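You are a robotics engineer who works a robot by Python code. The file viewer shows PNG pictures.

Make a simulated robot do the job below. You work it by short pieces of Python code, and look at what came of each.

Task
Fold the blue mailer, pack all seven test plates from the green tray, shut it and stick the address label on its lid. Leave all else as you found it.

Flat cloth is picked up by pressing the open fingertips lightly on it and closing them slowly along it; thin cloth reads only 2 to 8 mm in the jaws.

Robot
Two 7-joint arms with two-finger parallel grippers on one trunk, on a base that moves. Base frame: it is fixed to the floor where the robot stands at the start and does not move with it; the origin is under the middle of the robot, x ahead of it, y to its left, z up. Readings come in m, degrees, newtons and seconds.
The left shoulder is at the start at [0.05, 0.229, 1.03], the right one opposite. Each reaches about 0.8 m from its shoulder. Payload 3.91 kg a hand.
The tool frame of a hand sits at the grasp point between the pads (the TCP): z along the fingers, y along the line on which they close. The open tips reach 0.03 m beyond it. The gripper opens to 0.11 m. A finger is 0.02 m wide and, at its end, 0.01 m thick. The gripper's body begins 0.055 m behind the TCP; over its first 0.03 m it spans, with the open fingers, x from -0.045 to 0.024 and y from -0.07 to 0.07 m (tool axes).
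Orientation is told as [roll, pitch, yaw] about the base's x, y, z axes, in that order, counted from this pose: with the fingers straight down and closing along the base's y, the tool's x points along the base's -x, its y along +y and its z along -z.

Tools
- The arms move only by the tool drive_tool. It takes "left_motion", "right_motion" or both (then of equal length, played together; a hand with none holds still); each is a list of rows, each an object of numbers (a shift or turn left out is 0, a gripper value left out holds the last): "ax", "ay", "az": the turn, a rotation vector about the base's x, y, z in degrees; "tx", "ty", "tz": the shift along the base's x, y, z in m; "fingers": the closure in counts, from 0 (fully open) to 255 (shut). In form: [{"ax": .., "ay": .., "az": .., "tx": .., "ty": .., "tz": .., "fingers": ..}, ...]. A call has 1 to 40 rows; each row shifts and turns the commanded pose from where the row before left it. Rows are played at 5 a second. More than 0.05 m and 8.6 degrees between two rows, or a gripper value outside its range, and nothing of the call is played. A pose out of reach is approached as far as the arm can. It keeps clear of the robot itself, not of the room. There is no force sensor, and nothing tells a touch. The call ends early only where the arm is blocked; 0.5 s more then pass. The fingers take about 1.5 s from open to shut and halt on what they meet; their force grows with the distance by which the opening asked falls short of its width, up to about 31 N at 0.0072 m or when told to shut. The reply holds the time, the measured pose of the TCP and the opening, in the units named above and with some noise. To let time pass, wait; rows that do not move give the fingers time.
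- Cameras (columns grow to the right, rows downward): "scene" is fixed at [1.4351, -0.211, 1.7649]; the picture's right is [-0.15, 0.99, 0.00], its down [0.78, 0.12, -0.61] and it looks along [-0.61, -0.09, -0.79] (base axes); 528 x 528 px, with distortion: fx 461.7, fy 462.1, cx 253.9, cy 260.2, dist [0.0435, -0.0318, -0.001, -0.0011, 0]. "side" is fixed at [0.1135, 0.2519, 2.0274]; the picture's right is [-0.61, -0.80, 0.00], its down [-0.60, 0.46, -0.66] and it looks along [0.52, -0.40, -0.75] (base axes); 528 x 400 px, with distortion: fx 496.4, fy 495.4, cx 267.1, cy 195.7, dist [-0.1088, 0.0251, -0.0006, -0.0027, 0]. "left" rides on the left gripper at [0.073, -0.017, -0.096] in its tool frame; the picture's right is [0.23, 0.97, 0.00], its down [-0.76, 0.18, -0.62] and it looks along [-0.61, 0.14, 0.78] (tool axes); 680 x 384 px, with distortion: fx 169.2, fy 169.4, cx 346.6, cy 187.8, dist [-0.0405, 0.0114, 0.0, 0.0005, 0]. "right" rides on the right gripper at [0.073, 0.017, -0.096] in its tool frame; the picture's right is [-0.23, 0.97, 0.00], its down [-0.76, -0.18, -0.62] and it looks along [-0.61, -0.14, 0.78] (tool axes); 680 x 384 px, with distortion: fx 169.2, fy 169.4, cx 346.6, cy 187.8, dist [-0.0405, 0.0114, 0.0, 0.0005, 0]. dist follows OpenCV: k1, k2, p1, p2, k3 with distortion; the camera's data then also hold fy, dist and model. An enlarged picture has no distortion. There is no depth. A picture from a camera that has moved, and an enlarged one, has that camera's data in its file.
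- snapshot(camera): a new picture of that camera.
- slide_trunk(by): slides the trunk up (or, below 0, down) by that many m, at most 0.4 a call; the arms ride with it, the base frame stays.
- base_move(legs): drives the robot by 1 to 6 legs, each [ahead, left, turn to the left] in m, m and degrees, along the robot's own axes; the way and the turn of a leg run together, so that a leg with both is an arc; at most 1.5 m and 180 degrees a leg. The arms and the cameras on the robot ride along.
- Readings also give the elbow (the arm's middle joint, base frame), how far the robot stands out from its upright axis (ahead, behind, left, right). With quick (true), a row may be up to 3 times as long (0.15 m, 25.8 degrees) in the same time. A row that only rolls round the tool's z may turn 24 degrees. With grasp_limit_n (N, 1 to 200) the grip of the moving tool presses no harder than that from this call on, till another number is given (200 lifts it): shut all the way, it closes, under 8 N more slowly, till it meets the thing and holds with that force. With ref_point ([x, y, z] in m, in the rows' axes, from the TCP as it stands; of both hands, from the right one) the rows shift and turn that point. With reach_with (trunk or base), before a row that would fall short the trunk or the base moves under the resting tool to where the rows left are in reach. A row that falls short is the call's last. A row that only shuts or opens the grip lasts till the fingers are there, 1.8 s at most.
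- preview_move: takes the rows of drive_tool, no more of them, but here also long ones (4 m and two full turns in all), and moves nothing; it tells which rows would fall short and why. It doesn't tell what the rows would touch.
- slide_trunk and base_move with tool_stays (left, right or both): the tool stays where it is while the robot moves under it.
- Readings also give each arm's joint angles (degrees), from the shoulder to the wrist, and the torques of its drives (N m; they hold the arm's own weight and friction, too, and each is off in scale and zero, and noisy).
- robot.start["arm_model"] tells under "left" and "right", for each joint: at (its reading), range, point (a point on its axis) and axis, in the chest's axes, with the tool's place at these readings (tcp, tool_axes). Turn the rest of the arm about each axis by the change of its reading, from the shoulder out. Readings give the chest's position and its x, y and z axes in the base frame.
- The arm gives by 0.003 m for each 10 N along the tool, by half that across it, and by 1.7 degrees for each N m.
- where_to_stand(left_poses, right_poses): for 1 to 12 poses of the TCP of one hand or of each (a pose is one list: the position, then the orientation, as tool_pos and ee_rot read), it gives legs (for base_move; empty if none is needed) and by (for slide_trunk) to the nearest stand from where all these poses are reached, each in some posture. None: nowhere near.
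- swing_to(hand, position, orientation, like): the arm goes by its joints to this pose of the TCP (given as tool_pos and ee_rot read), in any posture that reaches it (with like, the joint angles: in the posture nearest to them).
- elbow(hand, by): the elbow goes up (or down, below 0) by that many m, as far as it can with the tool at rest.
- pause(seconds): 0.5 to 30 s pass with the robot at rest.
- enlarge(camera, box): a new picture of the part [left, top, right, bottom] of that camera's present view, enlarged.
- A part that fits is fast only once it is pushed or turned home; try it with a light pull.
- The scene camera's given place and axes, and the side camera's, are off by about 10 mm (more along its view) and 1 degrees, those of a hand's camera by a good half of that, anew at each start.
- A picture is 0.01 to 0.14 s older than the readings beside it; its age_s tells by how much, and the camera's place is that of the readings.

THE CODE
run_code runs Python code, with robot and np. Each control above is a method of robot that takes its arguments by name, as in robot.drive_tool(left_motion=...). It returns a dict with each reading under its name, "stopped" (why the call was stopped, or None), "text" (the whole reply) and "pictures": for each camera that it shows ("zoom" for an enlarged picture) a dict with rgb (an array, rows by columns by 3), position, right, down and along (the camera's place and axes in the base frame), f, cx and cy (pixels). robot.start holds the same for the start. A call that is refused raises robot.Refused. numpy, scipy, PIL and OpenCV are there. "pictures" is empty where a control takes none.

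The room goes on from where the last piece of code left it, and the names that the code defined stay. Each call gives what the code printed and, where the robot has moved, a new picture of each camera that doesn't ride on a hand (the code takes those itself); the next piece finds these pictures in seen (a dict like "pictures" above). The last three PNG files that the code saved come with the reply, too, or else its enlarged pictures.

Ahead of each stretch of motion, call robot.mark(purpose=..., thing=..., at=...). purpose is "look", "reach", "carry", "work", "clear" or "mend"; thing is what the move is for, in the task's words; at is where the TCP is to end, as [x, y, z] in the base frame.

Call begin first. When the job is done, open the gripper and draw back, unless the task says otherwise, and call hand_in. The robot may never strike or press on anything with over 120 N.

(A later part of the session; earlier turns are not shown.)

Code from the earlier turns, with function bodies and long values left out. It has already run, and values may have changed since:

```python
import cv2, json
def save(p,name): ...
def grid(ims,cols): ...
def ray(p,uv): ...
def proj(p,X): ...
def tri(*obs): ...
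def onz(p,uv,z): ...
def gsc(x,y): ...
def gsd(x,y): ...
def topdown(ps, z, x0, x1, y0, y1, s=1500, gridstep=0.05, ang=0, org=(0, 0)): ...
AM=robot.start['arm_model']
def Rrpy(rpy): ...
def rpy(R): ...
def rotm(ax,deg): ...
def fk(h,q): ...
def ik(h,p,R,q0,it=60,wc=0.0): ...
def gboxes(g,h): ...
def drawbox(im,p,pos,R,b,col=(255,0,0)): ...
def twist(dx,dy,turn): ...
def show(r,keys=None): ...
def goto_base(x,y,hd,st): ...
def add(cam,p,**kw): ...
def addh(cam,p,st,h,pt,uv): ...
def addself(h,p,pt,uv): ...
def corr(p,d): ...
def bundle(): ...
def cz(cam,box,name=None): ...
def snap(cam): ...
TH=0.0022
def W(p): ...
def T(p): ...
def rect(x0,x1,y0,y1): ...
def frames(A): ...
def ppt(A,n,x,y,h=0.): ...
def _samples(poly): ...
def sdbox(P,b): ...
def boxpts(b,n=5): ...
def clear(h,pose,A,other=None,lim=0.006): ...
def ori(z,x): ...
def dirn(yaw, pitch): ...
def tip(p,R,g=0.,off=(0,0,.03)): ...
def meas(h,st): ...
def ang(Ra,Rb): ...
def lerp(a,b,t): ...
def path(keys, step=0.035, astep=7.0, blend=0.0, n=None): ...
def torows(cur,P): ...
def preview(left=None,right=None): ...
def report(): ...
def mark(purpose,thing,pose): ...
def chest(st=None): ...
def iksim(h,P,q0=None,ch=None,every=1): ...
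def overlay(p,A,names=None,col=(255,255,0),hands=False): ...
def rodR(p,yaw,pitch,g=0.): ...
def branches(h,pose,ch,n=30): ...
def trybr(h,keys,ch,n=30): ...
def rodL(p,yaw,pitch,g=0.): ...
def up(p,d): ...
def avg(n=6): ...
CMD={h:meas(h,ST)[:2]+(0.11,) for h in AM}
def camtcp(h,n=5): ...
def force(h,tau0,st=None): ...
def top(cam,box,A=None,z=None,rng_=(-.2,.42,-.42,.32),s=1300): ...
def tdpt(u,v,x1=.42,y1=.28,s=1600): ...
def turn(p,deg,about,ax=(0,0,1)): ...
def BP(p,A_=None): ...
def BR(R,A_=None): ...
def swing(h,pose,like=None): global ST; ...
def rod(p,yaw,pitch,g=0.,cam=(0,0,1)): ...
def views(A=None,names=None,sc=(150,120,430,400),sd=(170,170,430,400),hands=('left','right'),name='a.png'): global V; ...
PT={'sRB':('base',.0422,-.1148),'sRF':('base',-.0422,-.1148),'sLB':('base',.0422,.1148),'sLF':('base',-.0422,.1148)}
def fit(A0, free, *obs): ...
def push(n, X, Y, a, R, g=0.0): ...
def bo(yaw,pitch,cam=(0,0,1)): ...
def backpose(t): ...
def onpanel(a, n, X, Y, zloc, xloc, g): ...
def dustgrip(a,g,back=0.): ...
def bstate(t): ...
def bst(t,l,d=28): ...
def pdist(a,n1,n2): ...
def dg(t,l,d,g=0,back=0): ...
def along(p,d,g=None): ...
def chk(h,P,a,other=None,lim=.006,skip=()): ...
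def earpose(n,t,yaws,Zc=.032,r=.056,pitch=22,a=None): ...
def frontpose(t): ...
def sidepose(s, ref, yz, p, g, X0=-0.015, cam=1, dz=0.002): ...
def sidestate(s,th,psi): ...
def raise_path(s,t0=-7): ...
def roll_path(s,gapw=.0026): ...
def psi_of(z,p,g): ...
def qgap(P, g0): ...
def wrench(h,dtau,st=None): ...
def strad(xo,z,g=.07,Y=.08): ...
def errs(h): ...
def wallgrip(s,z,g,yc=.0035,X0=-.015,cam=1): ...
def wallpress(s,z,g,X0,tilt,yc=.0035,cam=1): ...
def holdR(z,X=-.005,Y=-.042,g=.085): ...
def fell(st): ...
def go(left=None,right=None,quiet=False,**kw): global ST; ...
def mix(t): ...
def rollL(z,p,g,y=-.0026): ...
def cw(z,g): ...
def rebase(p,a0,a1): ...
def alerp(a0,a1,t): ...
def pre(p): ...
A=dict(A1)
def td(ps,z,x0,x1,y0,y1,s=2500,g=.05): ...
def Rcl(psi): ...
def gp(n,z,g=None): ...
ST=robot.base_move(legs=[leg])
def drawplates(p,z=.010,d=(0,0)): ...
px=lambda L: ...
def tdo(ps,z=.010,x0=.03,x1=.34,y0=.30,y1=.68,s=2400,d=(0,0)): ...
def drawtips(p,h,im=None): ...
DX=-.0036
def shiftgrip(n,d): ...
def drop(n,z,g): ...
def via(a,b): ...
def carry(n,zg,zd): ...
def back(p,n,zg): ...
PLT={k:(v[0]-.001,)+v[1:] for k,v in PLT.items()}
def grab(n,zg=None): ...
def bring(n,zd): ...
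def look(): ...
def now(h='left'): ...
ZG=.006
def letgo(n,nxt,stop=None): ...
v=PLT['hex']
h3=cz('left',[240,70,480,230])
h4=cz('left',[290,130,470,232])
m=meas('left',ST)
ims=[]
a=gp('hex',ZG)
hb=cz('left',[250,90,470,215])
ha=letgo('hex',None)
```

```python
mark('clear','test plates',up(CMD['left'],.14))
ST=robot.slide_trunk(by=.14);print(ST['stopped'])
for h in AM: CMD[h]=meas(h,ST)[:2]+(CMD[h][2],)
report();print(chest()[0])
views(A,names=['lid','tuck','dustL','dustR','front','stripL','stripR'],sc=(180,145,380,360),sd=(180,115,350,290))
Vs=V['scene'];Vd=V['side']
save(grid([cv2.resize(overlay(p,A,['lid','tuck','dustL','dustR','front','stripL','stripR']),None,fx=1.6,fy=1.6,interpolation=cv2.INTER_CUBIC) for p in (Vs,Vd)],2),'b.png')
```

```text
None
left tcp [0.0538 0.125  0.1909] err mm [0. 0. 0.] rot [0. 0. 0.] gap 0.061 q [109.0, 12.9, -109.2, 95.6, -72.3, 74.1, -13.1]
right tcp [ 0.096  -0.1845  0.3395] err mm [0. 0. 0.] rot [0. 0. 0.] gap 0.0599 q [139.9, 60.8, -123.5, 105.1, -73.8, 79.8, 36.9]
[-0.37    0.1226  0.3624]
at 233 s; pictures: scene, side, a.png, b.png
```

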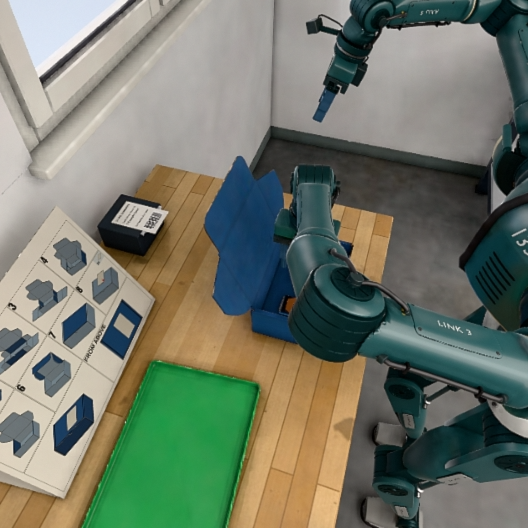

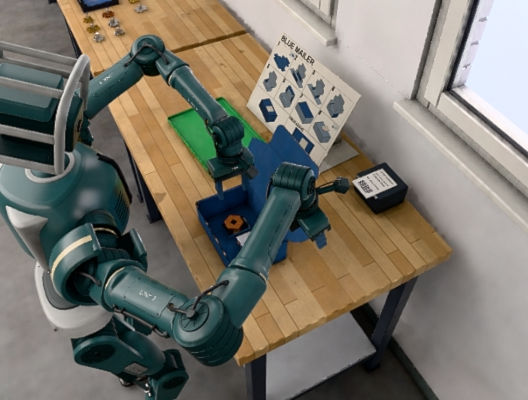

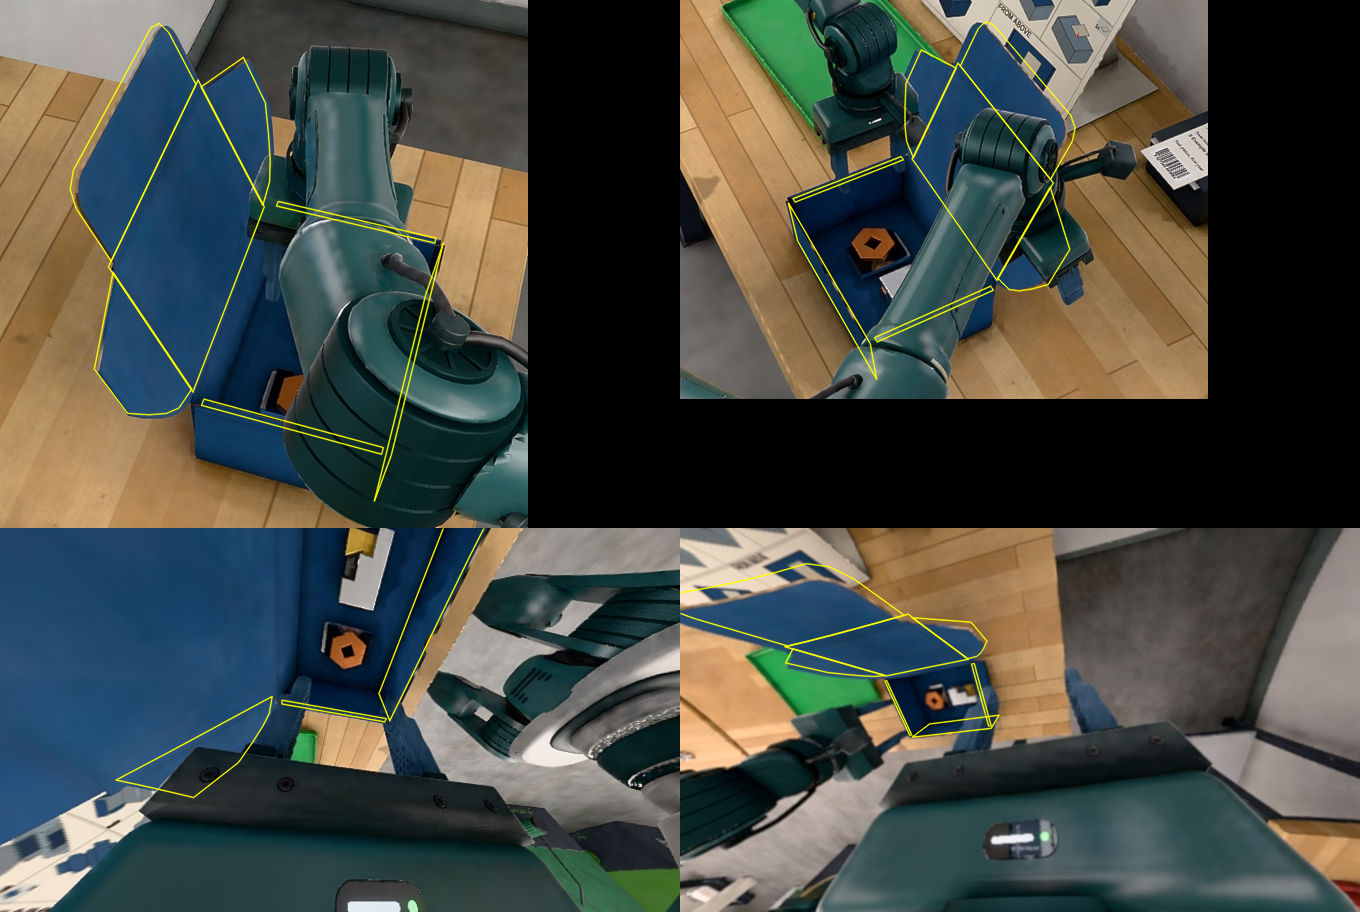

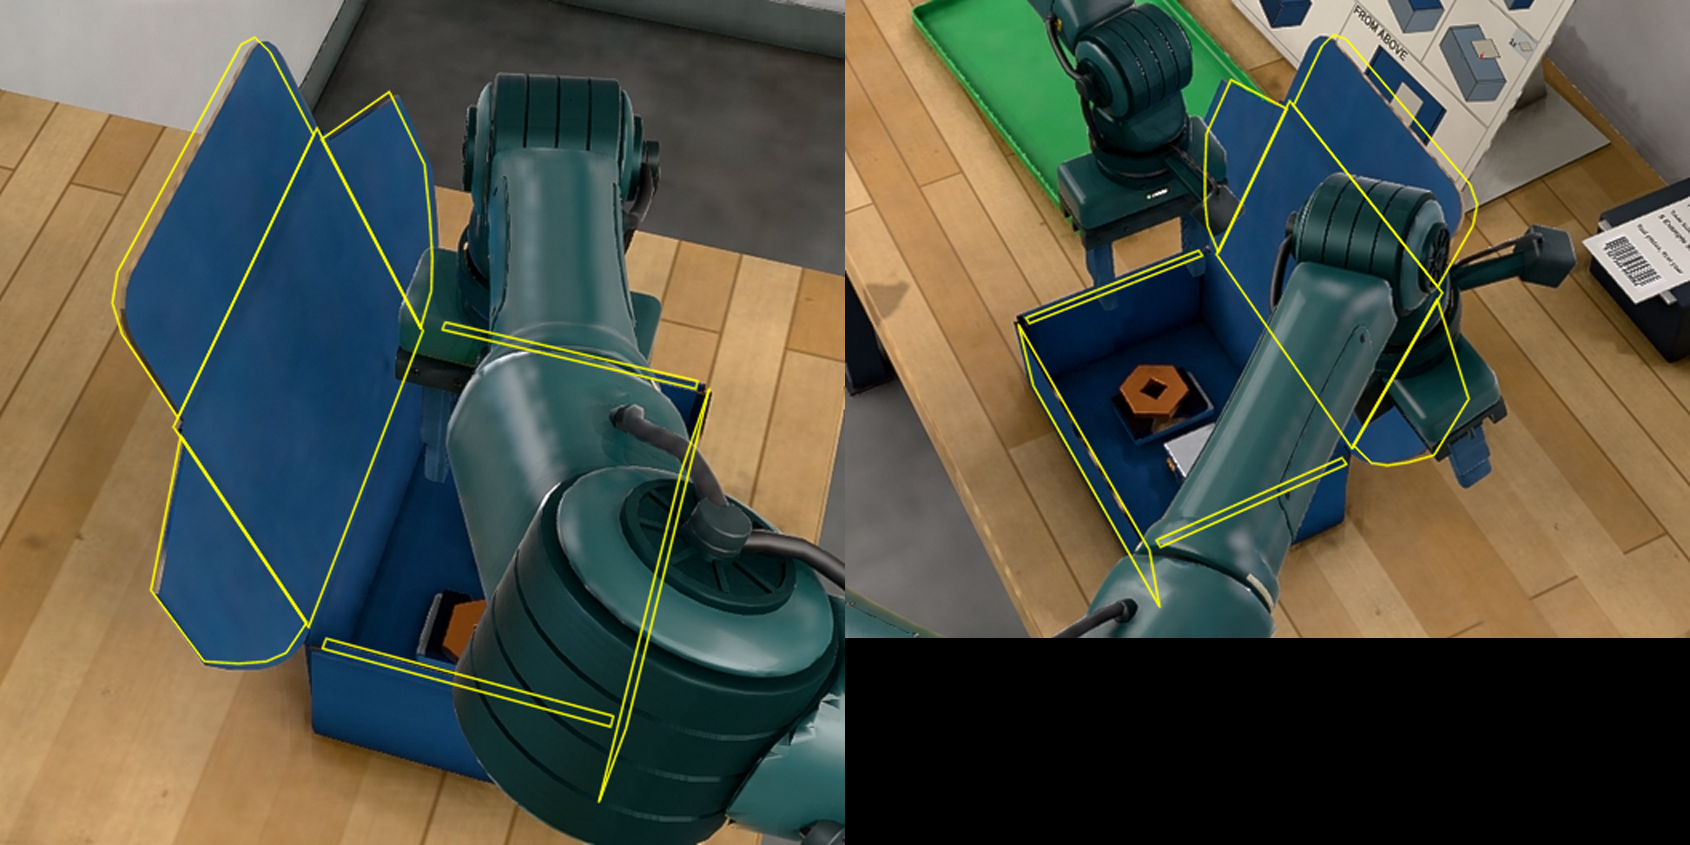

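```python
sc=lambda d:{k:(u/1.6,v/1.6) for k,(u,v) in d.items()}
o1=sc({'duR2':(397,97),'duR1':(428,168),'duL2':(155,592),'duL1':(203,664),'lidR':(319,132),'lidL':(177,427),'swLB':(308,647),'cLB':(314,732),'fwR':(707,388)})
o2=sc({'duL2':(1225-845,84),'duL1':(1206-845,127),'fwL':(1020-845,318),'lidL':(1288-845,103),'cRB':(1343-845,521)})
A2=fit(A,['x','y','z','yaw','lid','dustL','dustR'],(Vs,o1),(Vd,o2))
A2['tuck']=4
hr=cz('right',[0,20,330,220]);s3=cz('scene',[195,145,295,245]);d3=cz('side',[235,115,335,190])
N=['lid','tuck','dustL','dustR','stripL','stripR']
save(grid([overlay(p,A2,N) for p in (hr,s3,d3)],3),'a.png')
```

```text
{'x': 0.0559, 'y': 0.0824, 'z': -0.0019, 'yaw': -0.5, 'lid': -18.7, 'dustL': 1.8, 'dustR': 7.4} rms 1.9 {'cLB': [-2.1, -3.1], 'fwR': [0.2, 3.6], 'duL2': [1.8, -4.1], 'duL1': [-1.7, 5.0], 'fwL': [-1.0, 3.1]}
at 233 s; pictures: none, as the robot has not moved
```

```python
import os;print(os.getcwd(),[ (f,os.path.getsize(f)) for f in os.listdir('.') if f.endswith('.png')][:20])
A2['z']=0
save(grid([overlay(p,A2,N) for p in (hr,s3,d3)],3),'c.png')
```

```text
/workdir/runs/start0 [('a.png', 945464), ('c.png', 582196), ('s2.png', 852048), ('s1.png', 1062849), ('b.png', 1440202)]
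at 233 s; pictures: none, as the robot has not moved
```

View /workdir/runs/start0/c.png

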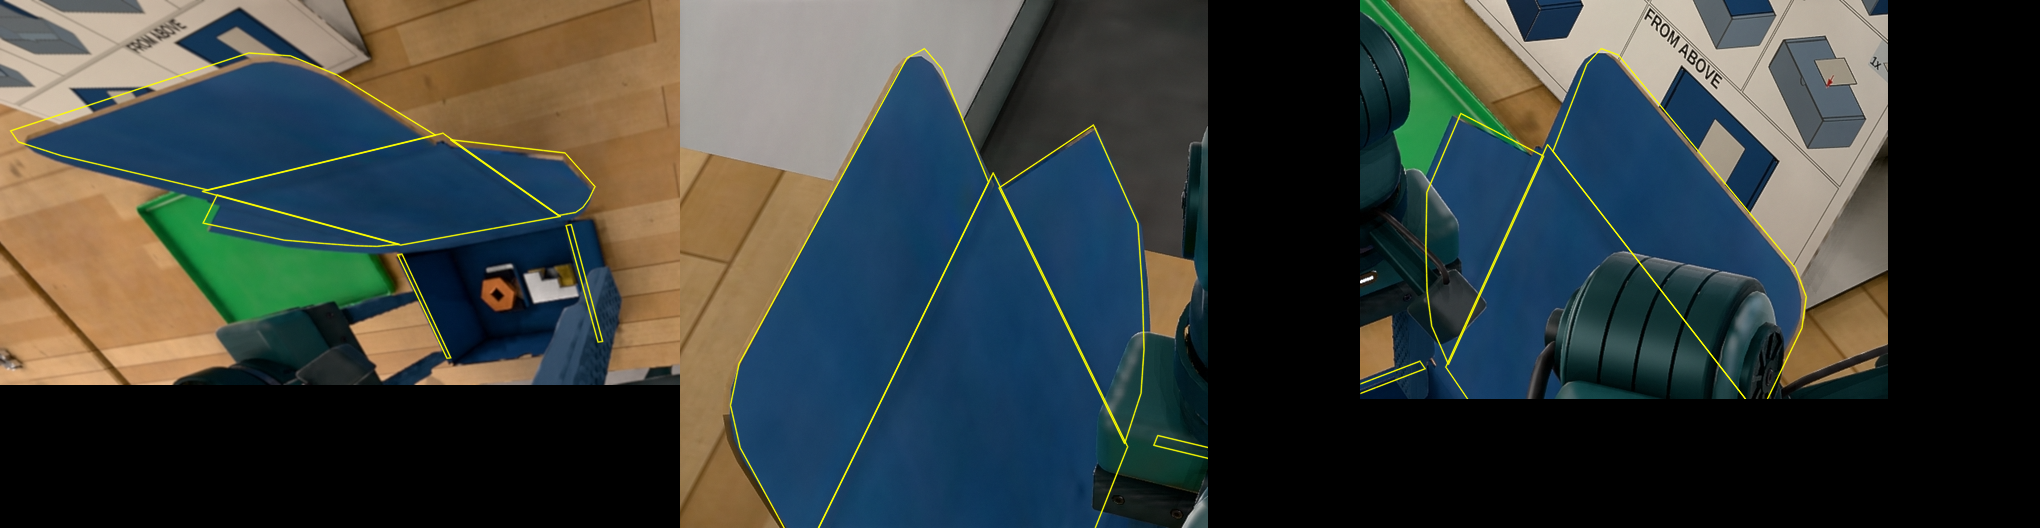

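```python
h1=cz('right',[180,70,330,220]);h2=cz('left',[250,130,430,232])
big=lambda im,f=1.5:cv2.resize(im,None,fx=f,fy=f,interpolation=cv2.INTER_CUBIC)
save(grid([big(h1['rgb']),big(h2['rgb']),big(overlay(h1,A2,N+['front','back'])),big(overlay(h2,A2,N+['front','back','innerL']))],2),'d.png');print(h1['rgb'].shape)
```

```text
(385, 680, 3)
at 233 s; pictures: none, as the robot has not moved
```

View /workdir/runs/start0/d.png

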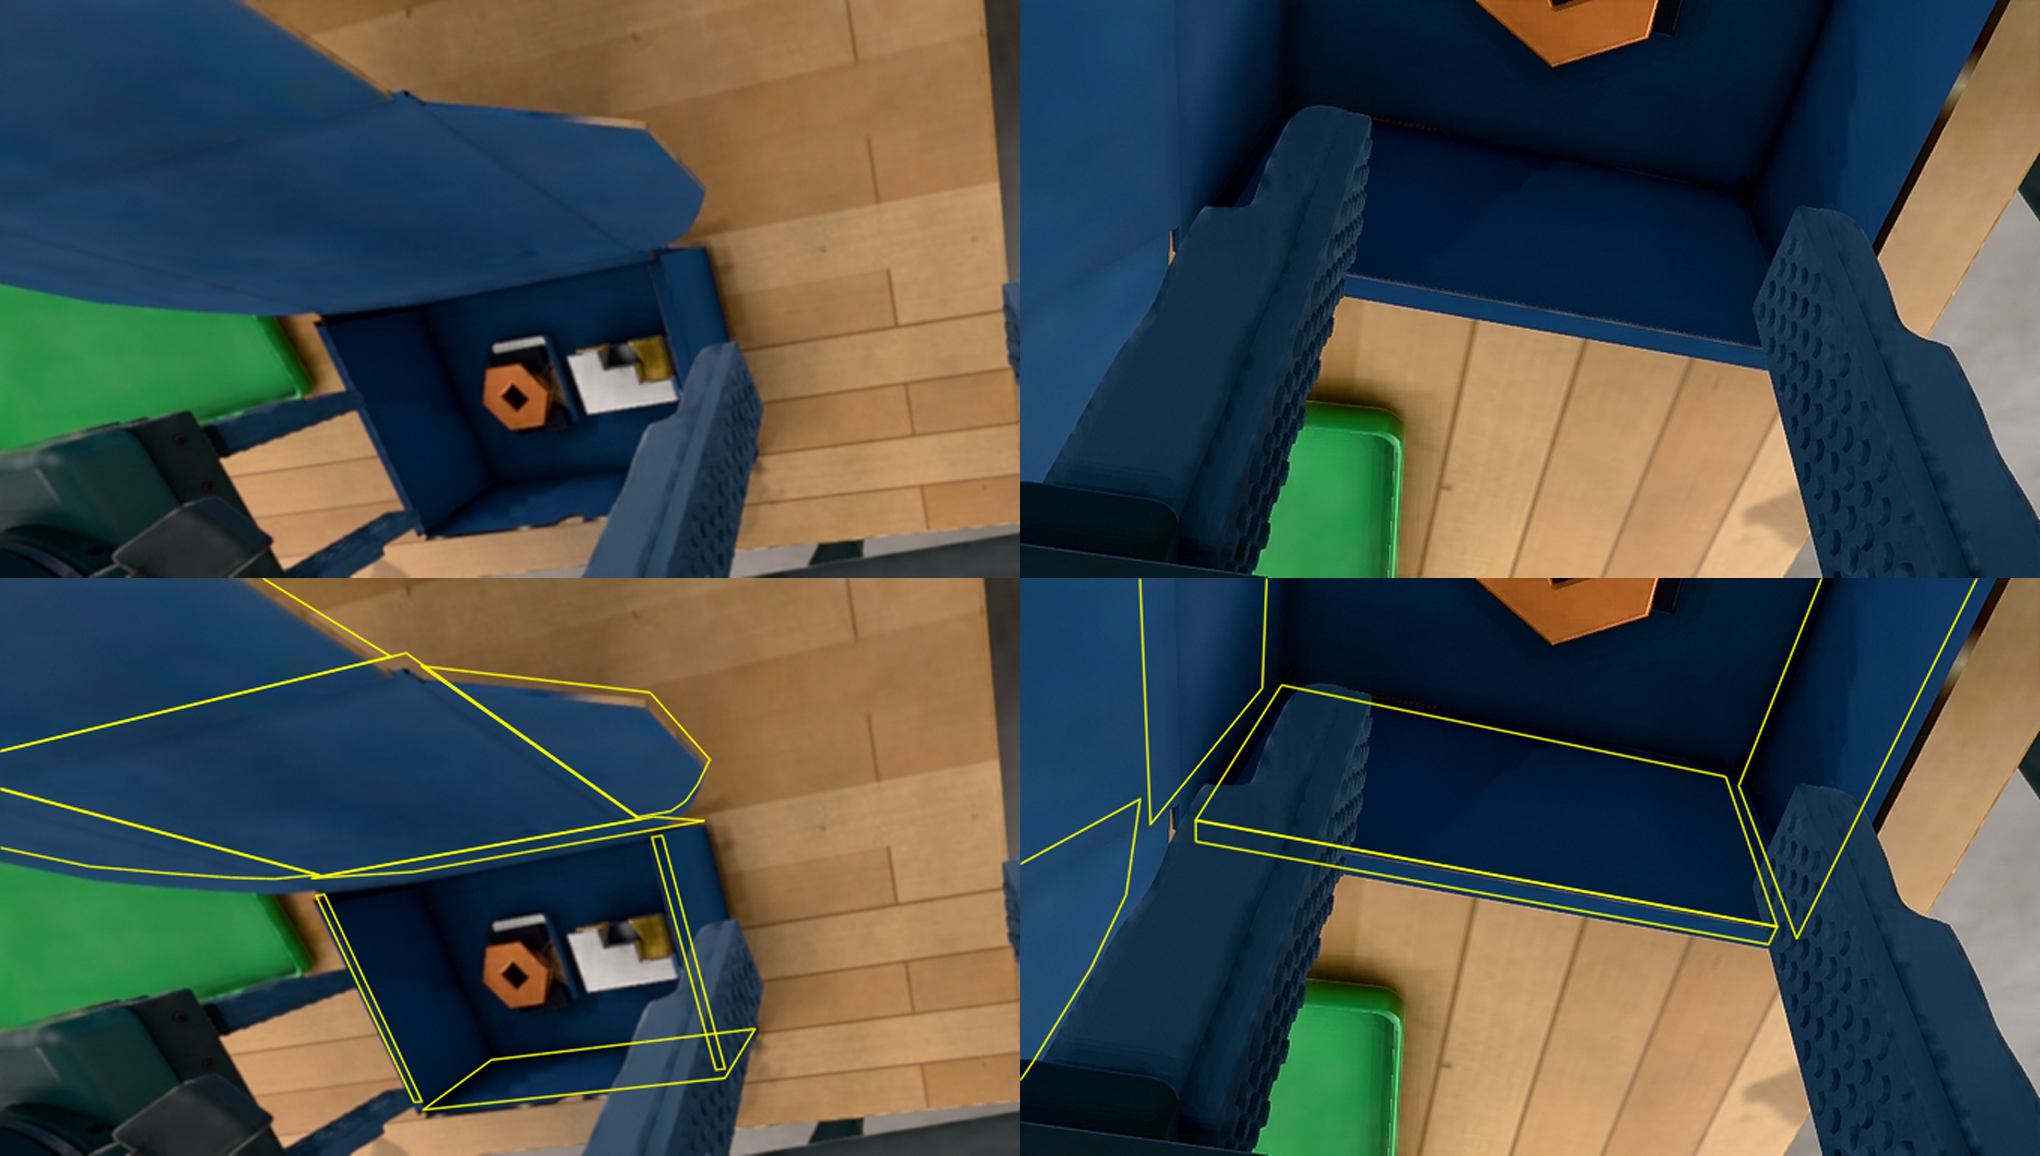

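```python
PT['iLF']=('base',-.079,.1139);PT['iLB']=('base',.079,.1139)
s15=lambda d,du=0:{k:((u-du)/1.5,v/1.5) for k,(u,v) in d.items()}
A3=fit(A2,['x','y','z','yaw','lid','dustR','back'],(h1,s15({'lidR':(404,95),'duR2':(645,124),'duR1':(704,191),'swLB':(318,322),'fwL':(428,537),'cRB':(706,248),'iLF':(490,485)})),
  (h2,s15({'iLF':(1752,203),'bwL':(1174,255)},1020)),(hr,{'duL2':(211,228)}))
save(grid([overlay(h1,A3,N+['front','back']),overlay(h2,A3,N+['front','back','innerL']),overlay(hr,A3,N),overlay(V['left'],A3,N+['front','back'])],2),'a.png')
```

```text
{'x': 0.0493, 'y': 0.0874, 'z': -0.0051, 'yaw': -0.3, 'lid': -16.6, 'dustR': 6.7, 'back': 82.8} rms 1.8 {'iLF': [6.7, -0.0]}
at 233 s; pictures: a.png
```

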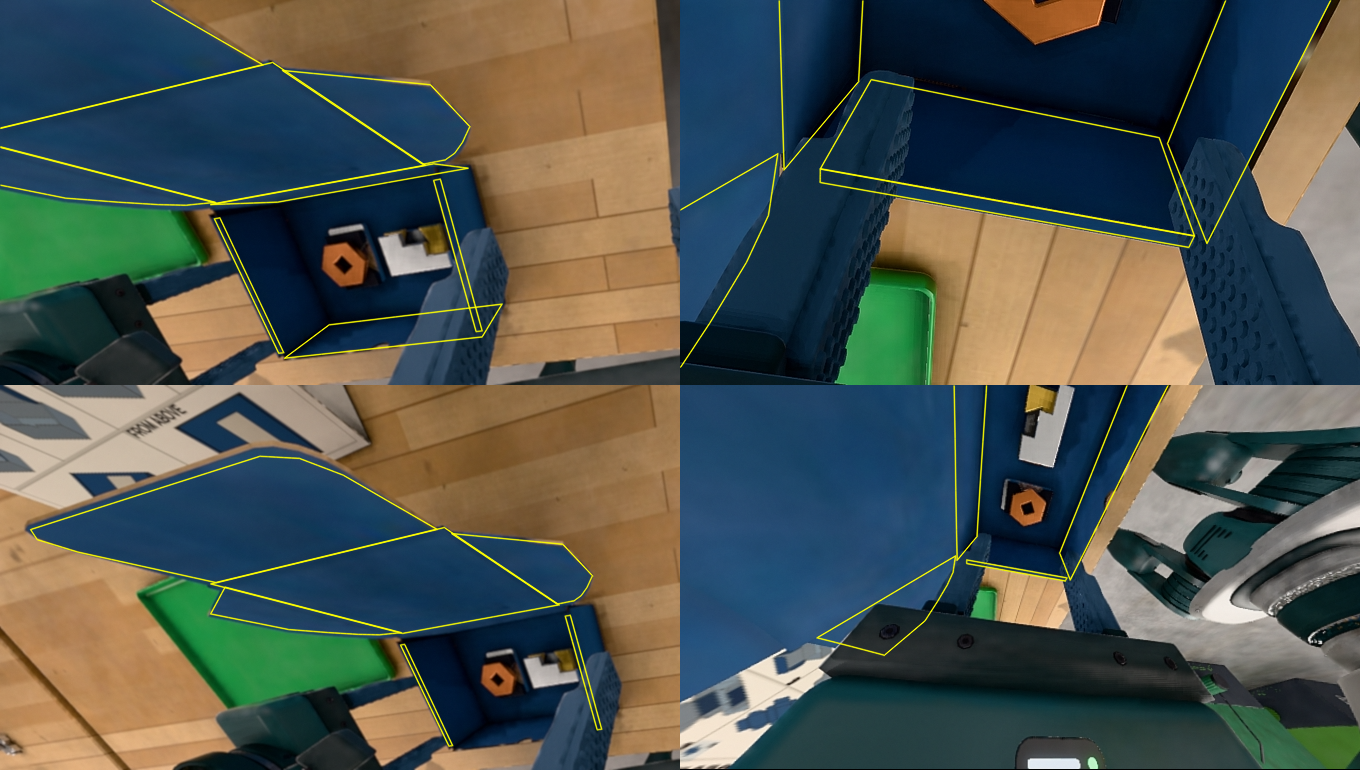

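```python
A.update(x=.051,y=.0845,z=.0,yaw=-.3,back=84.5,lid=-18,tuck=3,dustR=7,dustL=2)
def wl(a,**k): b=dict(a);b.update(k);return b
def tuckgrip(a,g,s=.036,Y=.015): return onpanel(a,'tuck',.318+s,Y,(-1,0,0),(0,-1,0),g)
def lean(a): return a['back']-90+a['lid']
Rt=BR(ori(dirn(0,82),(0,-1,0)));mid=ppt(A,'tuck',.318+.056,.015)
t_open=tip(mid+Rt[:,2]*.018,Rt,.061);t_hov=along(t_open,-.052)
c=CMD['left'];k1=tip((.10,.112,t_hov[0][2]-.035),lerp(c,t_hov,.6)[1],.061)
PT1=path([c,k1,t_hov,t_open],step=.035,blend=.025)
chk('left',PT1,A,other=CMD['right'],lim=.02)
a0=wl(A,lid=-14,tuck=28);t_shut=tuckgrip(a0,0.)
print(t_open[0],t_shut[0],ang(t_open[1],t_shut[1]))
AT=[wl(A,lid=l,tuck=t,back=b) for l,t,b in zip(np.linspace(-14,6,15),np.linspace(28,111,15),np.linspace(84.5,86,15))]
PT2=[tuckgrip(a,0.) for a in AT[1:]]
chk('left',PT2,AT[1:],other=CMD['right'],lim=.03,skip=('tuck',))
qs=iksim('left',PT1+[t_shut]+PT2,every=4);preview(left=PT1+[t_shut]+PT2)
```

```text
left 9 rows; closest {'tip-:tuck': (17.2, 6), 'tip+:tuck': (17.1, 8), 'fing-:tuck': (19.9, 8)}
[0.2191 0.0986 0.2901] [0.1813 0.0988 0.295 ] 0.49999999999999367
left 14 rows; closest {'tip+:lid': (29.0, 13)}
0 [ 110   13 -105   93  -72   79  -14] err 0.0000 margin 36 elbow [-0.03  0.4   0.46]
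4 [117   7 -99  73 -67  91 -26] err 0.0000 margin 24 elbow [-0.04  0.37  0.5 ]
8 [ 107   -5 -100   42  -76   89  -44] err 0.0000 margin 18 elbow [-0.03  0.3   0.45]
12 [ 114   10 -102   91  -97   77   -7] err 0.0000 margin 33 elbow [-0.04  0.39  0.49]
16 [ 117    6 -113  115 -132   83   28] err 0.0000 margin 29 elbow [-0.04  0.37  0.5 ]
20 [ 118  -16 -135  118 -149  105   61] err 0.0000 margin 7 elbow [-0.05  0.25  0.49]
23 [ 104  -23 -147  106 -159  115   67] err 0.0477 margin 0 elbow [-0.04  0.22  0.42]
left 24 left hand would fall short: row 23, 24 (row 23: joint 2, 6 at its end (1 is at the shoulder); short by 0.004 m and 3.0 degrees; another posture of the arm reaches the last pose; with reach_with the robot looks for a place from which the rows are in reach)
at 233 s; pictures: scene, side
```

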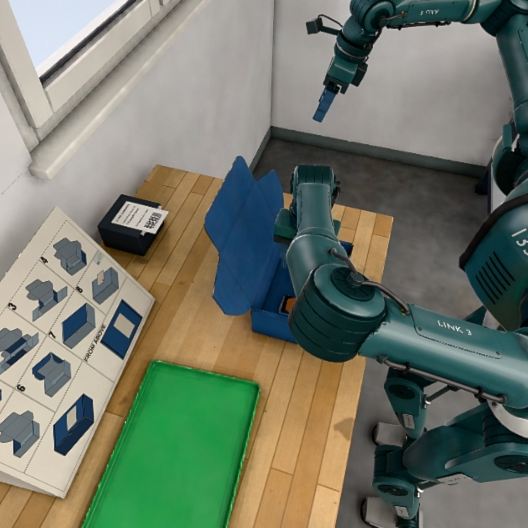

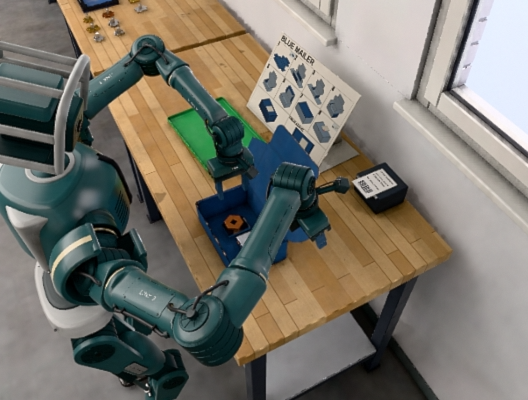

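```python
def tuckgrip(a,g,s=.036,Y=.03,al=40):
    c_,s_=np.cos(np.radians(al)),np.sin(np.radians(al));return onpanel(a,'tuck',.318+s,Y,(-c_,-s_,0),(s_,-c_,0),g)
def tuckplan(al,Y=.03,th0=18):
    a0=wl(A,lid=-17,tuck=th0+5);t_shut=tuckgrip(a0,0.,Y=Y,al=al)
    mid=ppt(A,'tuck',.318+.056,Y);o=tuckgrip(wl(A,tuck=A['tuck']+th0),.061,Y=Y,al=al)
    mid2=ppt(wl(A,tuck=A['tuck']+th0),'tuck',.318+.056,Y);t_open=up(o,mid-mid2)
    d=frames(wl(A,tuck=A['tuck']+th0))['tuck'][0][:,0];t_hov=up(t_open,d*.056)
    c=CMD['left'];k1=(t_hov[0]+np.array([-.075,0,-.005]),lerp(c,t_hov,.75)[1],.061)
    P1=path([c,k1,t_hov,t_open],step=.035,blend=.025)
    n=14;AT=[wl(A,lid=l,tuck=t,back=b) for l,t,b in zip(np.linspace(-17,6,n+1),np.linspace(th0+5,111,n+1),np.linspace(84.5,86,n+1))]
    return P1,t_shut,[tuckgrip(a,0.,Y=Y,al=al) for a in AT[1:]],AT[1:]
for al in (35,50):
    PT1,t_shut,PT2,AT=tuckplan(al);print('alpha',al,ang(PT2[0][1],PT2[1][1]))
    chk('left',PT1,A,other=CMD['right'],lim=.02);chk('left',PT2,AT,other=CMD['right'],lim=.03,skip=('tip+:tuck','tip-:tuck','fing+:tuck','fing-:tuck'))
    qs=iksim('left',PT1+[t_shut]+PT2,every=4);preview(left=PT1+[t_shut]+PT2)
```

```text
alpha 35 8.03571428571427
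left 9 rows; closest {'tip-:tuck': (9.2, 6), 'body:tuck': (19.6, 8), 'motor:tuck': (17.0, 8)}
left 14 rows; closest {'tip+:lid': (23.6, 13), 'tip-:lid': (27.2, 13), 'blk+:tuck': (13.5, 0), 'blk-:tuck': (13.5, 0), 'body:tuck': (18.8, 0), 'motor:tuck': (16.5, 0)}
0 [ 107   17 -104   93  -72   76  -17] err 0.0000 margin 39 elbow [-0.03  0.42  0.45]
4 [105  20 -89  75 -62  80 -34] err 0.0000 margin 35 elbow [-0.03  0.44  0.44]
8 [ 96  14 -86  52 -60  78 -52] err 0.0000 margin 37 elbow [-0.02  0.41  0.4 ]
12 [ 98  32 -88  97 -87  53 -32] err 0.0000 margin 47 elbow [-0.05  0.5   0.4 ]
16 [  85   40  -86  123 -144   51   -8] err 0.0000 margin 20 elbow [-0.07  0.54  0.34]
20 [   4    0  -25  129 -164   44  -99] err 0.0014 margin 0 elbow [-0.28  0.34  0.05]
23 [   0   11  -30  119 -137    5 -136] err 0.0000 margin 25 elbow [-0.3   0.4   0.06]
left 24 every row is in reach
alpha 50 8.03571428571427
left 9 rows; closest {'tip-:tuck': (5.1, 6), 'tip+:tuck': (19.4, 8), 'body:tuck': (9.6, 8), 'motor:tuck': (10.6, 8)}
left 14 rows; closest {'tip+:lid': (22.0, 13), 'tip-:lid': (25.5, 13), 'blk+:tuck': (2.0, 0), 'blk-:tuck': (2.0, 0), 'body:tuck': (9.2, 0), 'motor:tuck': (10.4, 0)}
0 [ 107   18 -103   94  -72   75  -17] err 0.0000 margin 40 elbow [-0.03  0.43  0.45]
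4 [100  26 -85  81 -62  73 -35] err 0.0000 margin 42 elbow [-0.04  0.47  0.41]
8 [ 88  21 -79  58 -55  71 -57] err 0.0000 margin 44 elbow [-0.02  0.44  0.36]
12 [ 87  37 -80  96 -77  46 -49] err 0.0000 margin 48 elbow [-0.06  0.52  0.35]
16 [  74   45  -77  118 -129   31  -32] err 0.0000 margin 26 elbow [-0.1   0.56  0.3 ]
20 [  25   32  -40  124 -148   27  -77] err 0.0000 margin 16 elbow [-0.19  0.51  0.12]
23 [  19   34  -45  117 -128   -1 -122] err 0.0000 margin 27 elbow [-0.22  0.51  0.12]
left 24 every row is in reach
at 233 s; pictures: scene, side
```

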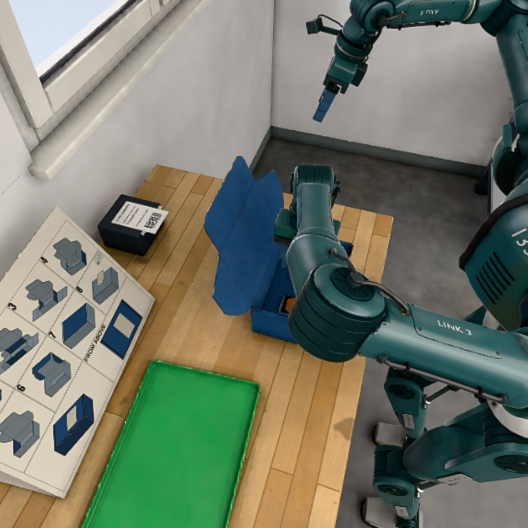

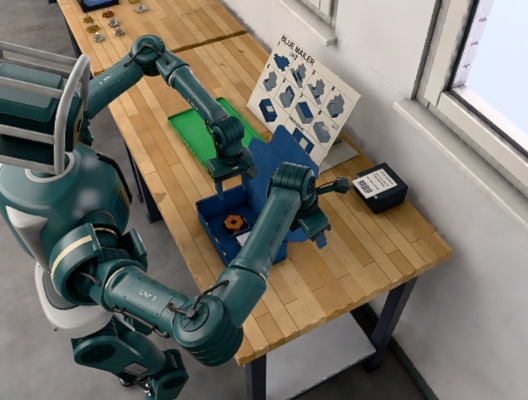

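```python
def dg(a,s,g,ga=45,back=0.,X=.262,D=.042):
    c_,s_=np.cos(np.radians(ga)),np.sin(np.radians(ga))
    return along(onpanel(a,'dustL' if s>0 else 'dustR',X,s*(.11+D),(-c_,-s*s_,0),(s_,-s*c_,0),g),-back)
def duststates(a0,th0=15,n1=10,n2=8,l1=8,l2=48):
    L0=lean(a0);S=[]
    for t in np.linspace(0,1,n1+1): S.append(wl(a0,dustL=th0+(96-th0)*t,dustR=th0+(96-th0)*t,lid=L0+(l1-L0)*t*t+90-a0['back']))
    for t in np.linspace(0,1,n2+1)[1:]:
        b=a0['back']+(88-a0['back'])*t;S.append(wl(a0,dustL=96,dustR=96,back=b,lid=l1+(l2-l1)*t+90-b))
    return S
PT1,t_shut,PT2,AT=tuckplan(35)
aD=wl(A,lid=-6,tuck=70);S=duststates(aD)
for d in (.09,.13):
    sh=lambda P:[up(p,[d,0,0]) for p in P]
    KL=[dg(S[0],1,.04,back=.06),dg(S[0],1,.04)]+[dg(a,1,0) for a in S[2::2]]+[dg(S[-1],1,.02,back=.05)]
    KR=[dg(S[0],-1,.04,back=.06),dg(S[0],-1,.04)]+[dg(a,-1,0) for a in S[2::2]]+[dg(S[-1],-1,.02,back=.05)]
    pl=[PT1[3],PT1[6],PT1[-1],t_shut]+PT2[1::2]+[along(PT2[-1],-.06)]+sh(KL)
    print('d',d);preview(left=pl,right=sh(KR))
    ch=(chest()[0]-[d,0,0],np.eye(3))
    qs=iksim('right',path([up(CMD['right'],[-d,0,0])]+KR),ch=ch,every=6)
chk('left',[dg(a,1,0) for a in S],S,other=None,lim=.025,skip=('dustL',));chk('right',[dg(a,-1,0) for a in S],S,other=dg(S[-1],1,0),lim=.025,skip=('dustR',))
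r=robot.preview_move(left_motion=torows(CMD['left'],pl[:12]));print([k for k in r if k!='pictures'])
```

```text
d 0.09
left 24 left hand would fall short: row 13, 14, 15, 16 (row 13: joint 3 at its end (1 is at the shoulder); short by 0.088 m and 43.0 degrees; another posture of the arm reaches the last pose; with reach_with the robot looks for a place from which the rows are in reach)
right 12 right hand would fall short: row 9, 10, 11, 12 (row 9: joint 3, 5 at its end (1 is at the shoulder); short by 0.006 m and 2.0 degrees; another posture of the arm reaches the last pose; with reach_with the robot looks for a place from which the rows are in reach)
0 [ 127   63 -110  103  -77   81   31] err 0.0000 margin 34 elbow [-0.28 -0.37  0.45]
6 [ 96  56 -85  80 -65  74 -22] err 0.0000 margin 41 elbow [-0.22 -0.35  0.38]
12 [ 84  41 -82  62 -58  73 -52] err 0.0000 margin 42 elbow [-0.16 -0.3   0.34]
18 [  87   54  -88  104 -105   52   26] err 0.0000 margin 40 elbow [-0.21 -0.35  0.35]
24 [  86   41  -98  121 -154   83   95] err 0.0000 margin 10 elbow [-0.16 -0.29  0.34]
30 [  97   -2 -147  120 -164  115  169] err 0.0698 margin 0 elbow [-0.1  -0.08  0.39]
31 [  95   -6 -147  125 -164  115  172] err 0.0937 margin 0 elbow [-0.1  -0.06  0.37]
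d 0.13
left 24 left hand would fall short: row 23, 24 (row 23: joint 3, 5 at its end (1 is at the shoulder); short by 0.021 m and 9.0 degrees; another posture of the arm reaches the last pose; with reach_with the robot looks for a place from which the rows are in reach)
right 12 right hand would fall short: row 7, 9, 10, 11, 12 (row 7: the arm would meet the other arm; short by 0.003 m and 2.0 degrees; another posture of the arm reaches the last pose; with reach_with the robot looks for a place from which the rows are in reach)
0 [ 127   62 -110  102  -76   81   30] err 0.0000 margin 34 elbow [-0.32 -0.37  0.45]
6 [ 96  51 -85  72 -65  76 -26] err 0.0000 margin 39 elbow [-0.24 -0.34  0.38]
12 [ 85  31 -81  42 -57  78 -59] err 0.0000 margin 37 elbow [-0.17 -0.25  0.34]
18 [  88   49  -89   94 -101   50   19] err 0.0000 margin 50 elbow [-0.23 -0.33  0.36]
24 [  87   39  -98  113 -152   77   92] err 0.0000 margin 12 elbow [-0.2  -0.29  0.34]
30 [  99    0 -147  114 -164  110  167] err 0.0644 margin 0 elbow [-0.14 -0.09  0.39]
31 [  97   -2 -147  119 -164  115  168] err 0.0658 margin 0 elbow [-0.14 -0.08  0.38]
left 19 rows; closest {'body:tuck': (7.9, 10), 'blk+:tuck': (22.6, 10), 'motor:front': (15.8, 18), 'motor:fearL': (19.1, 17), 'motor:sideL': (22.6, 17), 'fing+:front': (23.1, 18), 'blk+:front': (22.6, 18), 'fing-:front': (22.1, 18), 'blk-:front': (22.0, 18), 'body:front': (19.0, 18), 'fing-:fearL': (23.1, 18), 'blk-:fearL': (22.9, 18), 'body:fearL': (20.7, 18), 'tip-:sideL': (24.1, 18), 'fing-:sideL': (21.8, 18), 'blk-:sideL': (23.4, 18), 'body:sideL': (23.0, 18), 'tip-:stripL': (22.6, 18), 'fing-:stripL': (20.8, 18), 'tip-:innerL': (22.6, 18), 'fing-:innerL': (20.8, 18)}
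right 19 rows; closest {'body:tuck': (7.9, 10), 'blk-:tuck': (22.6, 10), 'motor:front': (15.8, 18), 'motor:fearR': (19.1, 17), 'motor:sideR': (22.6, 17), 'fing+:front': (22.1, 18), 'blk+:front': (22.0, 18), 'fing-:front': (23.1, 18), 'blk-:front': (22.6, 18), 'body:front': (19.0, 18), 'fing+:fearR': (23.1, 18), 'blk+:fearR': (22.9, 18), 'body:fearR': (20.7, 18), 'tip+:sideR': (24.1, 18), 'fing+:sideR': (21.8, 18), 'blk+:sideR': (23.4, 18), 'body:sideR': (23.0, 18), 'tip+:stripR': (22.4, 18), 'fing+:stripR': (20.6, 18), 'blk+:stripR': (24.9, 18), 'tip+:innerR': (22.4, 18), 'fing+:innerR': (20.6, 18), 'blk+:innerR': (24.9, 18)}
['stopped', 'text', 'every row is in reach']
at 233 s; pictures: scene, side
```

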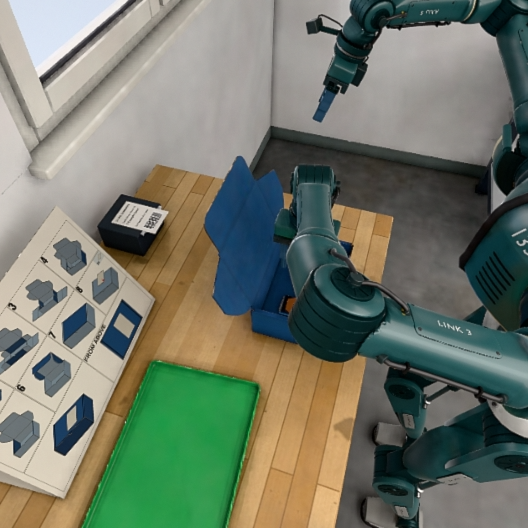

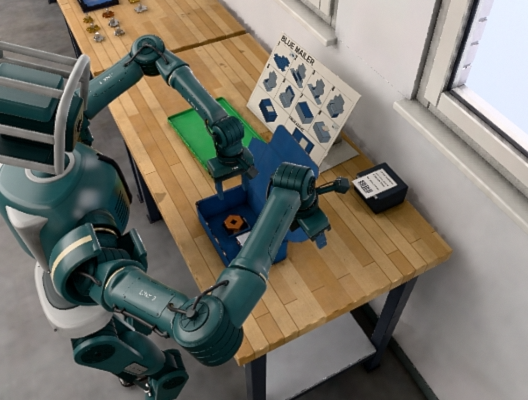

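```python
def flappush(a,s,d=.054,g=.06,psi=22,sig=30,r=.108,off=0.):
    # the front fingertip on the outer face of the dust flap, d from its crease; the other finger behind the lid
    th=np.radians(a['dustL' if s>0 else 'dustR']);ps,sg=np.radians([psi,sig])
    u=np.array([0,-s*np.cos(ps),np.sin(ps)]);n=np.array([0,s*np.sin(ps),np.cos(ps)]);X=np.array([1.,0,0])
    z=np.cos(sg)*u-np.sin(sg)*X;x=np.cos(sg)*X+np.sin(sg)*u
    f=np.array([0,s*np.cos(th),np.sin(th)]);m=np.array([0,s*np.sin(th),-np.cos(th)])
    h=.009*abs(x@m)+.0042*abs(n@m)
    c=np.array([.162+r,s*.11,0])+f*d+m*(TH/2+h+off)
    Rp,tp=frames(a)['lid'];return tip(Rp@(c-n*(g/2+.0045))+tp,Rp@ori(z,x),g)
def sweep(a,s,th1=98,n=9):
    k='dustL' if s>0 else 'dustR';S=[wl(a,**{k:t}) for t in np.linspace(a[k],th1,n+1)]
    return [flappush(b,s,d=d,psi=p) for b,d,p in zip(S,np.linspace(.061,.053,n+1),np.linspace(8,22,n+1))],S
def lower(a,l2=52,n=7):
    l1=lean(a);S=[]
    for t in np.linspace(0,1,n+1)[1:]:
        b=a['back']+(88-a['back'])*t;S.append(wl(a,back=b,lid=l1+(l2-l1)*t+90-b))
    return S
AL=42
def tuckplan(al,Y=.03,th0=18):
    a0=wl(A,lid=-17,tuck=th0+5);t_shut=tuckgrip(a0,0.,Y=Y,al=al)
    b=wl(A,tuck=A['tuck']+th0);t_open=up(tuckgrip(b,.061,Y=Y,al=al),ppt(A,'tuck',.374,Y)-ppt(b,'tuck',.374,Y))
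    t_hov=up(t_open,frames(b)['tuck'][0][:,0]*.064)
    c=CMD['left'];k1=(t_hov[0]+np.array([-.085,0,-.003]),lerp(c,t_hov,.75)[1],.061)
    P1=path([c,k1,t_hov,t_open],step=.035,blend=.022)
    n=14;AT=[wl(A,lid=l,tuck=t,back=b) for l,t,b in zip(np.linspace(-17,3,n+1),np.linspace(th0+5,111,n+1),np.linspace(84.5,86,n+1))]
    return P1,t_shut,[tuckgrip(a,0.,Y=Y,al=al) for a in AT[1:]],AT[1:]
PT1,t_shut,PT2,AT=tuckplan(AL)
AB=[wl(AT[-1],tuck=t,lid=l) for t,l in zip(np.linspace(111,76,6)[1:],np.linspace(3,9,6)[1:])]
PT3=[tuckgrip(a,0.,al=AL) for a in AB];aH=AB[-1]
PRs,SR=sweep(aH,-1);r0=flappush(aH,-1,d=.064,psi=8,off=.014)
PLs,SL=sweep(SR[-1],1);l0=flappush(SR[-1],1,d=.064,psi=8,off=.014)
SD=lower(SL[-1]);PLd=[flappush(a,1,d=.053,g=.052) for a in SD];PRd=[flappush(a,-1,d=.053,g=.052) for a in SD]
tsk=('tip+:tuck','tip-:tuck','fing+:tuck','fing-:tuck')
chk('left',PT1,A,other=CMD['right'],lim=.02);chk('left',PT2,AT,lim=.02,skip=tsk)
chk('right',PRs,SR,other=PT3[-1],lim=.02);chk('left',PLs,SL,other=PRs[-1],lim=.02);chk('left',PLd,SD,lim=.02);chk('right',PRd,SD,other=PLd[-1],lim=.02)
lo=along(PT3[-1],-.07,.06);lv=up(flappush(SR[-1],1,d=.064,psi=-10,off=-.02),[0,.075,.03])
pl=[PT1[3],PT1[6],PT1[-1],t_shut]+PT2[1::2]+PT3[::2]+[lo,lv,l0]+PLs[::3]+PLd[::2]
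pr=[CMD['right']]*10+[r0]+PRs[::3]+[PRs[-1]]*6+PRd[::2]
print(len(pl),len(pr));preview(left=pl,right=pr)
qs=iksim('right',path([CMD['right'],r0])+PRs+PRd,every=5)
qs=iksim('left',PT1+[t_shut]+PT2+PT3+path([PT3[-1],lo,lv,l0])+PLs+PLd,every=5)
```

```text
left 9 rows; closest {'tip-:tuck': (18.0, 6), 'tip+:tuck': (19.8, 8), 'body:tuck': (13.8, 8), 'motor:tuck': (13.0, 8)}
left 14 rows; closest {'blk+:tuck': (7.6, 0), 'blk-:tuck': (7.6, 0), 'body:tuck': (13.2, 0), 'motor:tuck': (12.5, 0)}
right 10 rows; closest {'tip-:dustR': (-0.2, 0), 'fing-:dustR': (12.8, 0), 'tip+:lid': (3.6, 9), 'tip+:dustR': (8.3, 7), 'fing+:lid': (13.2, 9), 'fing+:dustR': (14.0, 9)}
left 10 rows; closest {'tip+:dustL': (-0.8, 0), 'fing+:dustL': (12.1, 0), 'tip-:lid': (4.0, 9), 'tip-:dustL': (8.3, 7), 'fing-:lid': (13.2, 9), 'fing-:dustL': (14.0, 9)}
left 7 rows; closest {'tip-:lid': (-1.9, 0), 'fing-:lid': (5.9, 0), 'tip+:dustL': (0.8, 0), 'tip-:dustL': (6.0, 0), 'fing-:dustL': (6.0, 0), 'tip+:fearL': (19.5, 6), 'tip+:sideL': (16.1, 6), 'tip+:stripL': (15.4, 6), 'tip+:innerL': (15.4, 6)}
right 7 rows; closest {'tip+:lid': (-3.0, 0), 'fing+:lid': (6.1, 0), 'tip+:dustR': (6.0, 0), 'fing+:dustR': (6.0, 0), 'tip-:dustR': (0.7, 0), 'tip-:fearR': (19.5, 6), 'tip-:sideR': (16.1, 6), 'tip-:stripR': (15.2, 6), 'tip-:innerR': (15.2, 6)}
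25 25
left 25 left hand would fall short: row 15 (row 15: joint 4 at its end (1 is at the shoulder); short by 0.011 m and 0.0 degrees; another posture of the arm reaches the last pose; with reach_with the robot looks for a place from which the rows are in reach)
right 25 every row is in reach
0 [ 128   65 -109  106  -78   81   32] err 0.0000 margin 34 elbow [-0.2  -0.38  0.45]
5 [ 99  70 -86 103 -72  67  -6] err 0.0000 margin 41 elbow [-0.2  -0.39  0.38]
10 [ 80  63 -76  87 -52  67 -56] err 0.0000 margin 48 elbow [-0.16 -0.37  0.34]
15 [ 73  51 -72  69 -43  80 -90] err 0.0000 margin 35 elbow [-0.12 -0.34  0.31]
20 [ 72  53 -73  79 -43  80 -89] err 0.0000 margin 35 elbow [-0.12 -0.34  0.31]
25 [ 72  53 -74  88 -46  75 -92] err 0.0000 margin 40 elbow [-0.12 -0.34  0.3 ]
30 [  56   70  -68  117  -64   45 -108] err 0.0000 margin 27 elbow [-0.21 -0.39  0.3 ]
31 [  51   72  -68  120  -67   38 -113] err 0.0000 margin 24 elbow [-0.23 -0.4   0.3 ]
0 [ 107   18 -103   94  -71   76  -17] err 0.0000 margin 39 elbow [-0.03  0.43  0.45]
5 [102  21 -84  67 -58  78 -42] err 0.0000 margin 37 elbow [-0.03  0.45  0.42]
10 [ 93  27 -83  78 -66  62 -47] err 0.0000 margin 50 elbow [-0.04  0.48  0.38]
15 [  87   42  -85  115 -122   40  -22] err 0.0000 margin 29 elbow [-0.08  0.54  0.35]
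20 [  19   22  -35  127 -161   39  -74] err 0.0000 margin 3 elbow [-0.21  0.46  0.09]
25 [   1    6  -22  126 -142   32 -121] err 0.0000 margin 18 elbow [-0.29  0.37  0.05]
30 [   4    8  -20  140 -152   58  -94] err 0.0000 margin 4 elbow [-0.28  0.39  0.06]
35 [  11   25   -7  138 -126   67  -73] err 0.0000 margin 6 elbow [-0.25  0.48  0.09]
40 [ 27  46 -11 112 -88  70 -62] err 0.0000 margin 32 elbow [-0.2   0.57  0.18]
45 [ 55  41 -38  77 -67  83 -71] err 0.0000 margin 32 elbow [-0.12  0.55  0.24]
50 [ 62  42 -55  79 -57  80 -78] err 0.0000 margin 35 elbow [-0.1   0.55  0.26]
55 [ 68  39 -65  81 -53  78 -79] err 0.0000 margin 37 elbow [-0.09  0.53  0.27]
60 [ 62  52 -67 109 -69  55 -87] err 0.0000 margin 35 elbow [-0.14  0.59  0.27]
63 [ 53  59 -69 122 -88  38 -91] err 0.0000 margin 22 elbow [-0.18  0.61  0.26]
at 233 s; pictures: scene, side
```

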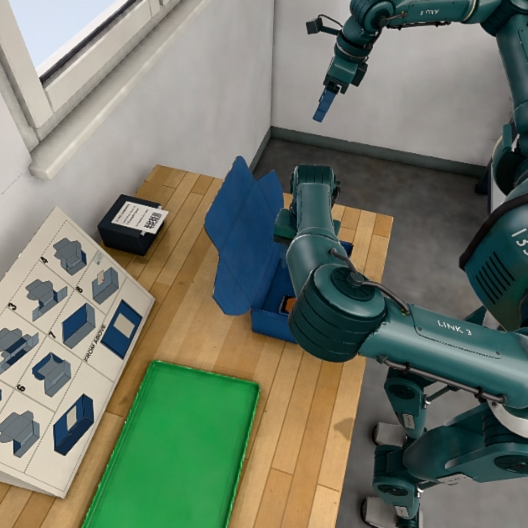

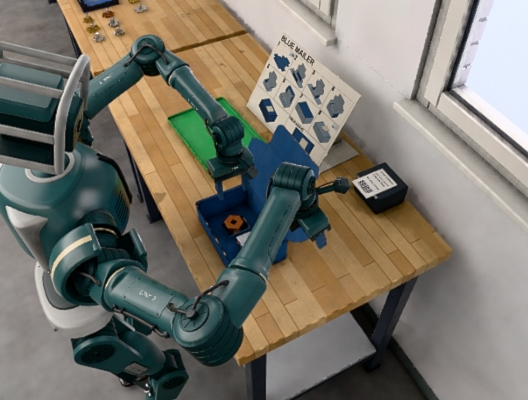

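```python
rw=up(r0,[0,-.05,0])
PR=path([CMD['right'],lerp(up(CMD['right'],[0,-.01,0]),up(rw,[0,-.02,.02]),.6),rw],step=.035,astep=8.3,blend=.02)
n=max(len(PR),len(PT1));print(len(PR),len(PT1))
b=wl(A,tuck=A['tuck']+18);t_open=PT1[-1];t_hov=up(t_open,frames(b)['tuck'][0][:,0]*.064)
c=CMD['left'];k1=(t_hov[0]+np.array([-.085,0,-.003]),lerp(c,t_hov,.75)[1],.061)
PT1=path([c,k1,t_hov,t_open],blend=.022,n=n)
chk('left',PT1,A,other=CMD['right'],lim=.02);chk('right',PR,A,lim=.03);chk('right',[rw]*len(AT),AT,lim=.03)
mark('reach','mailer tuck flap',t_open)
go(left=PT1,right=PR)
views(A,names=['lid','tuck','dustL','dustR'],sc=(180,125,380,340),sd=(180,95,350,270))
```

```text
13 9
left 13 rows; closest {'tip-:tuck': (14.3, 8), 'tip+:tuck': (19.8, 12), 'body:tuck': (13.8, 12), 'motor:tuck': (13.0, 12)}
right 13 rows; closest {}
right 14 rows; closest {}
left tcp [0.2229 0.1321 0.281 ] err mm [ 1.9 -1.5  0.5] rot [0.3 0.1 0.5] gap 0.061 q [94.6, 17.0, -87.1, 54.4, -53.9, 72.7, -55.0]
right tcp [ 0.1746 -0.1637  0.2093] err mm [-0.3 -0.6 -0.5] rot [ 0.3 -0.1  0.1] gap 0.0599 q [89.3, 50.5, -102.2, 55.6, -22.9, 84.7, -105.3]
at 236 s; pictures: scene, side, a.png
```

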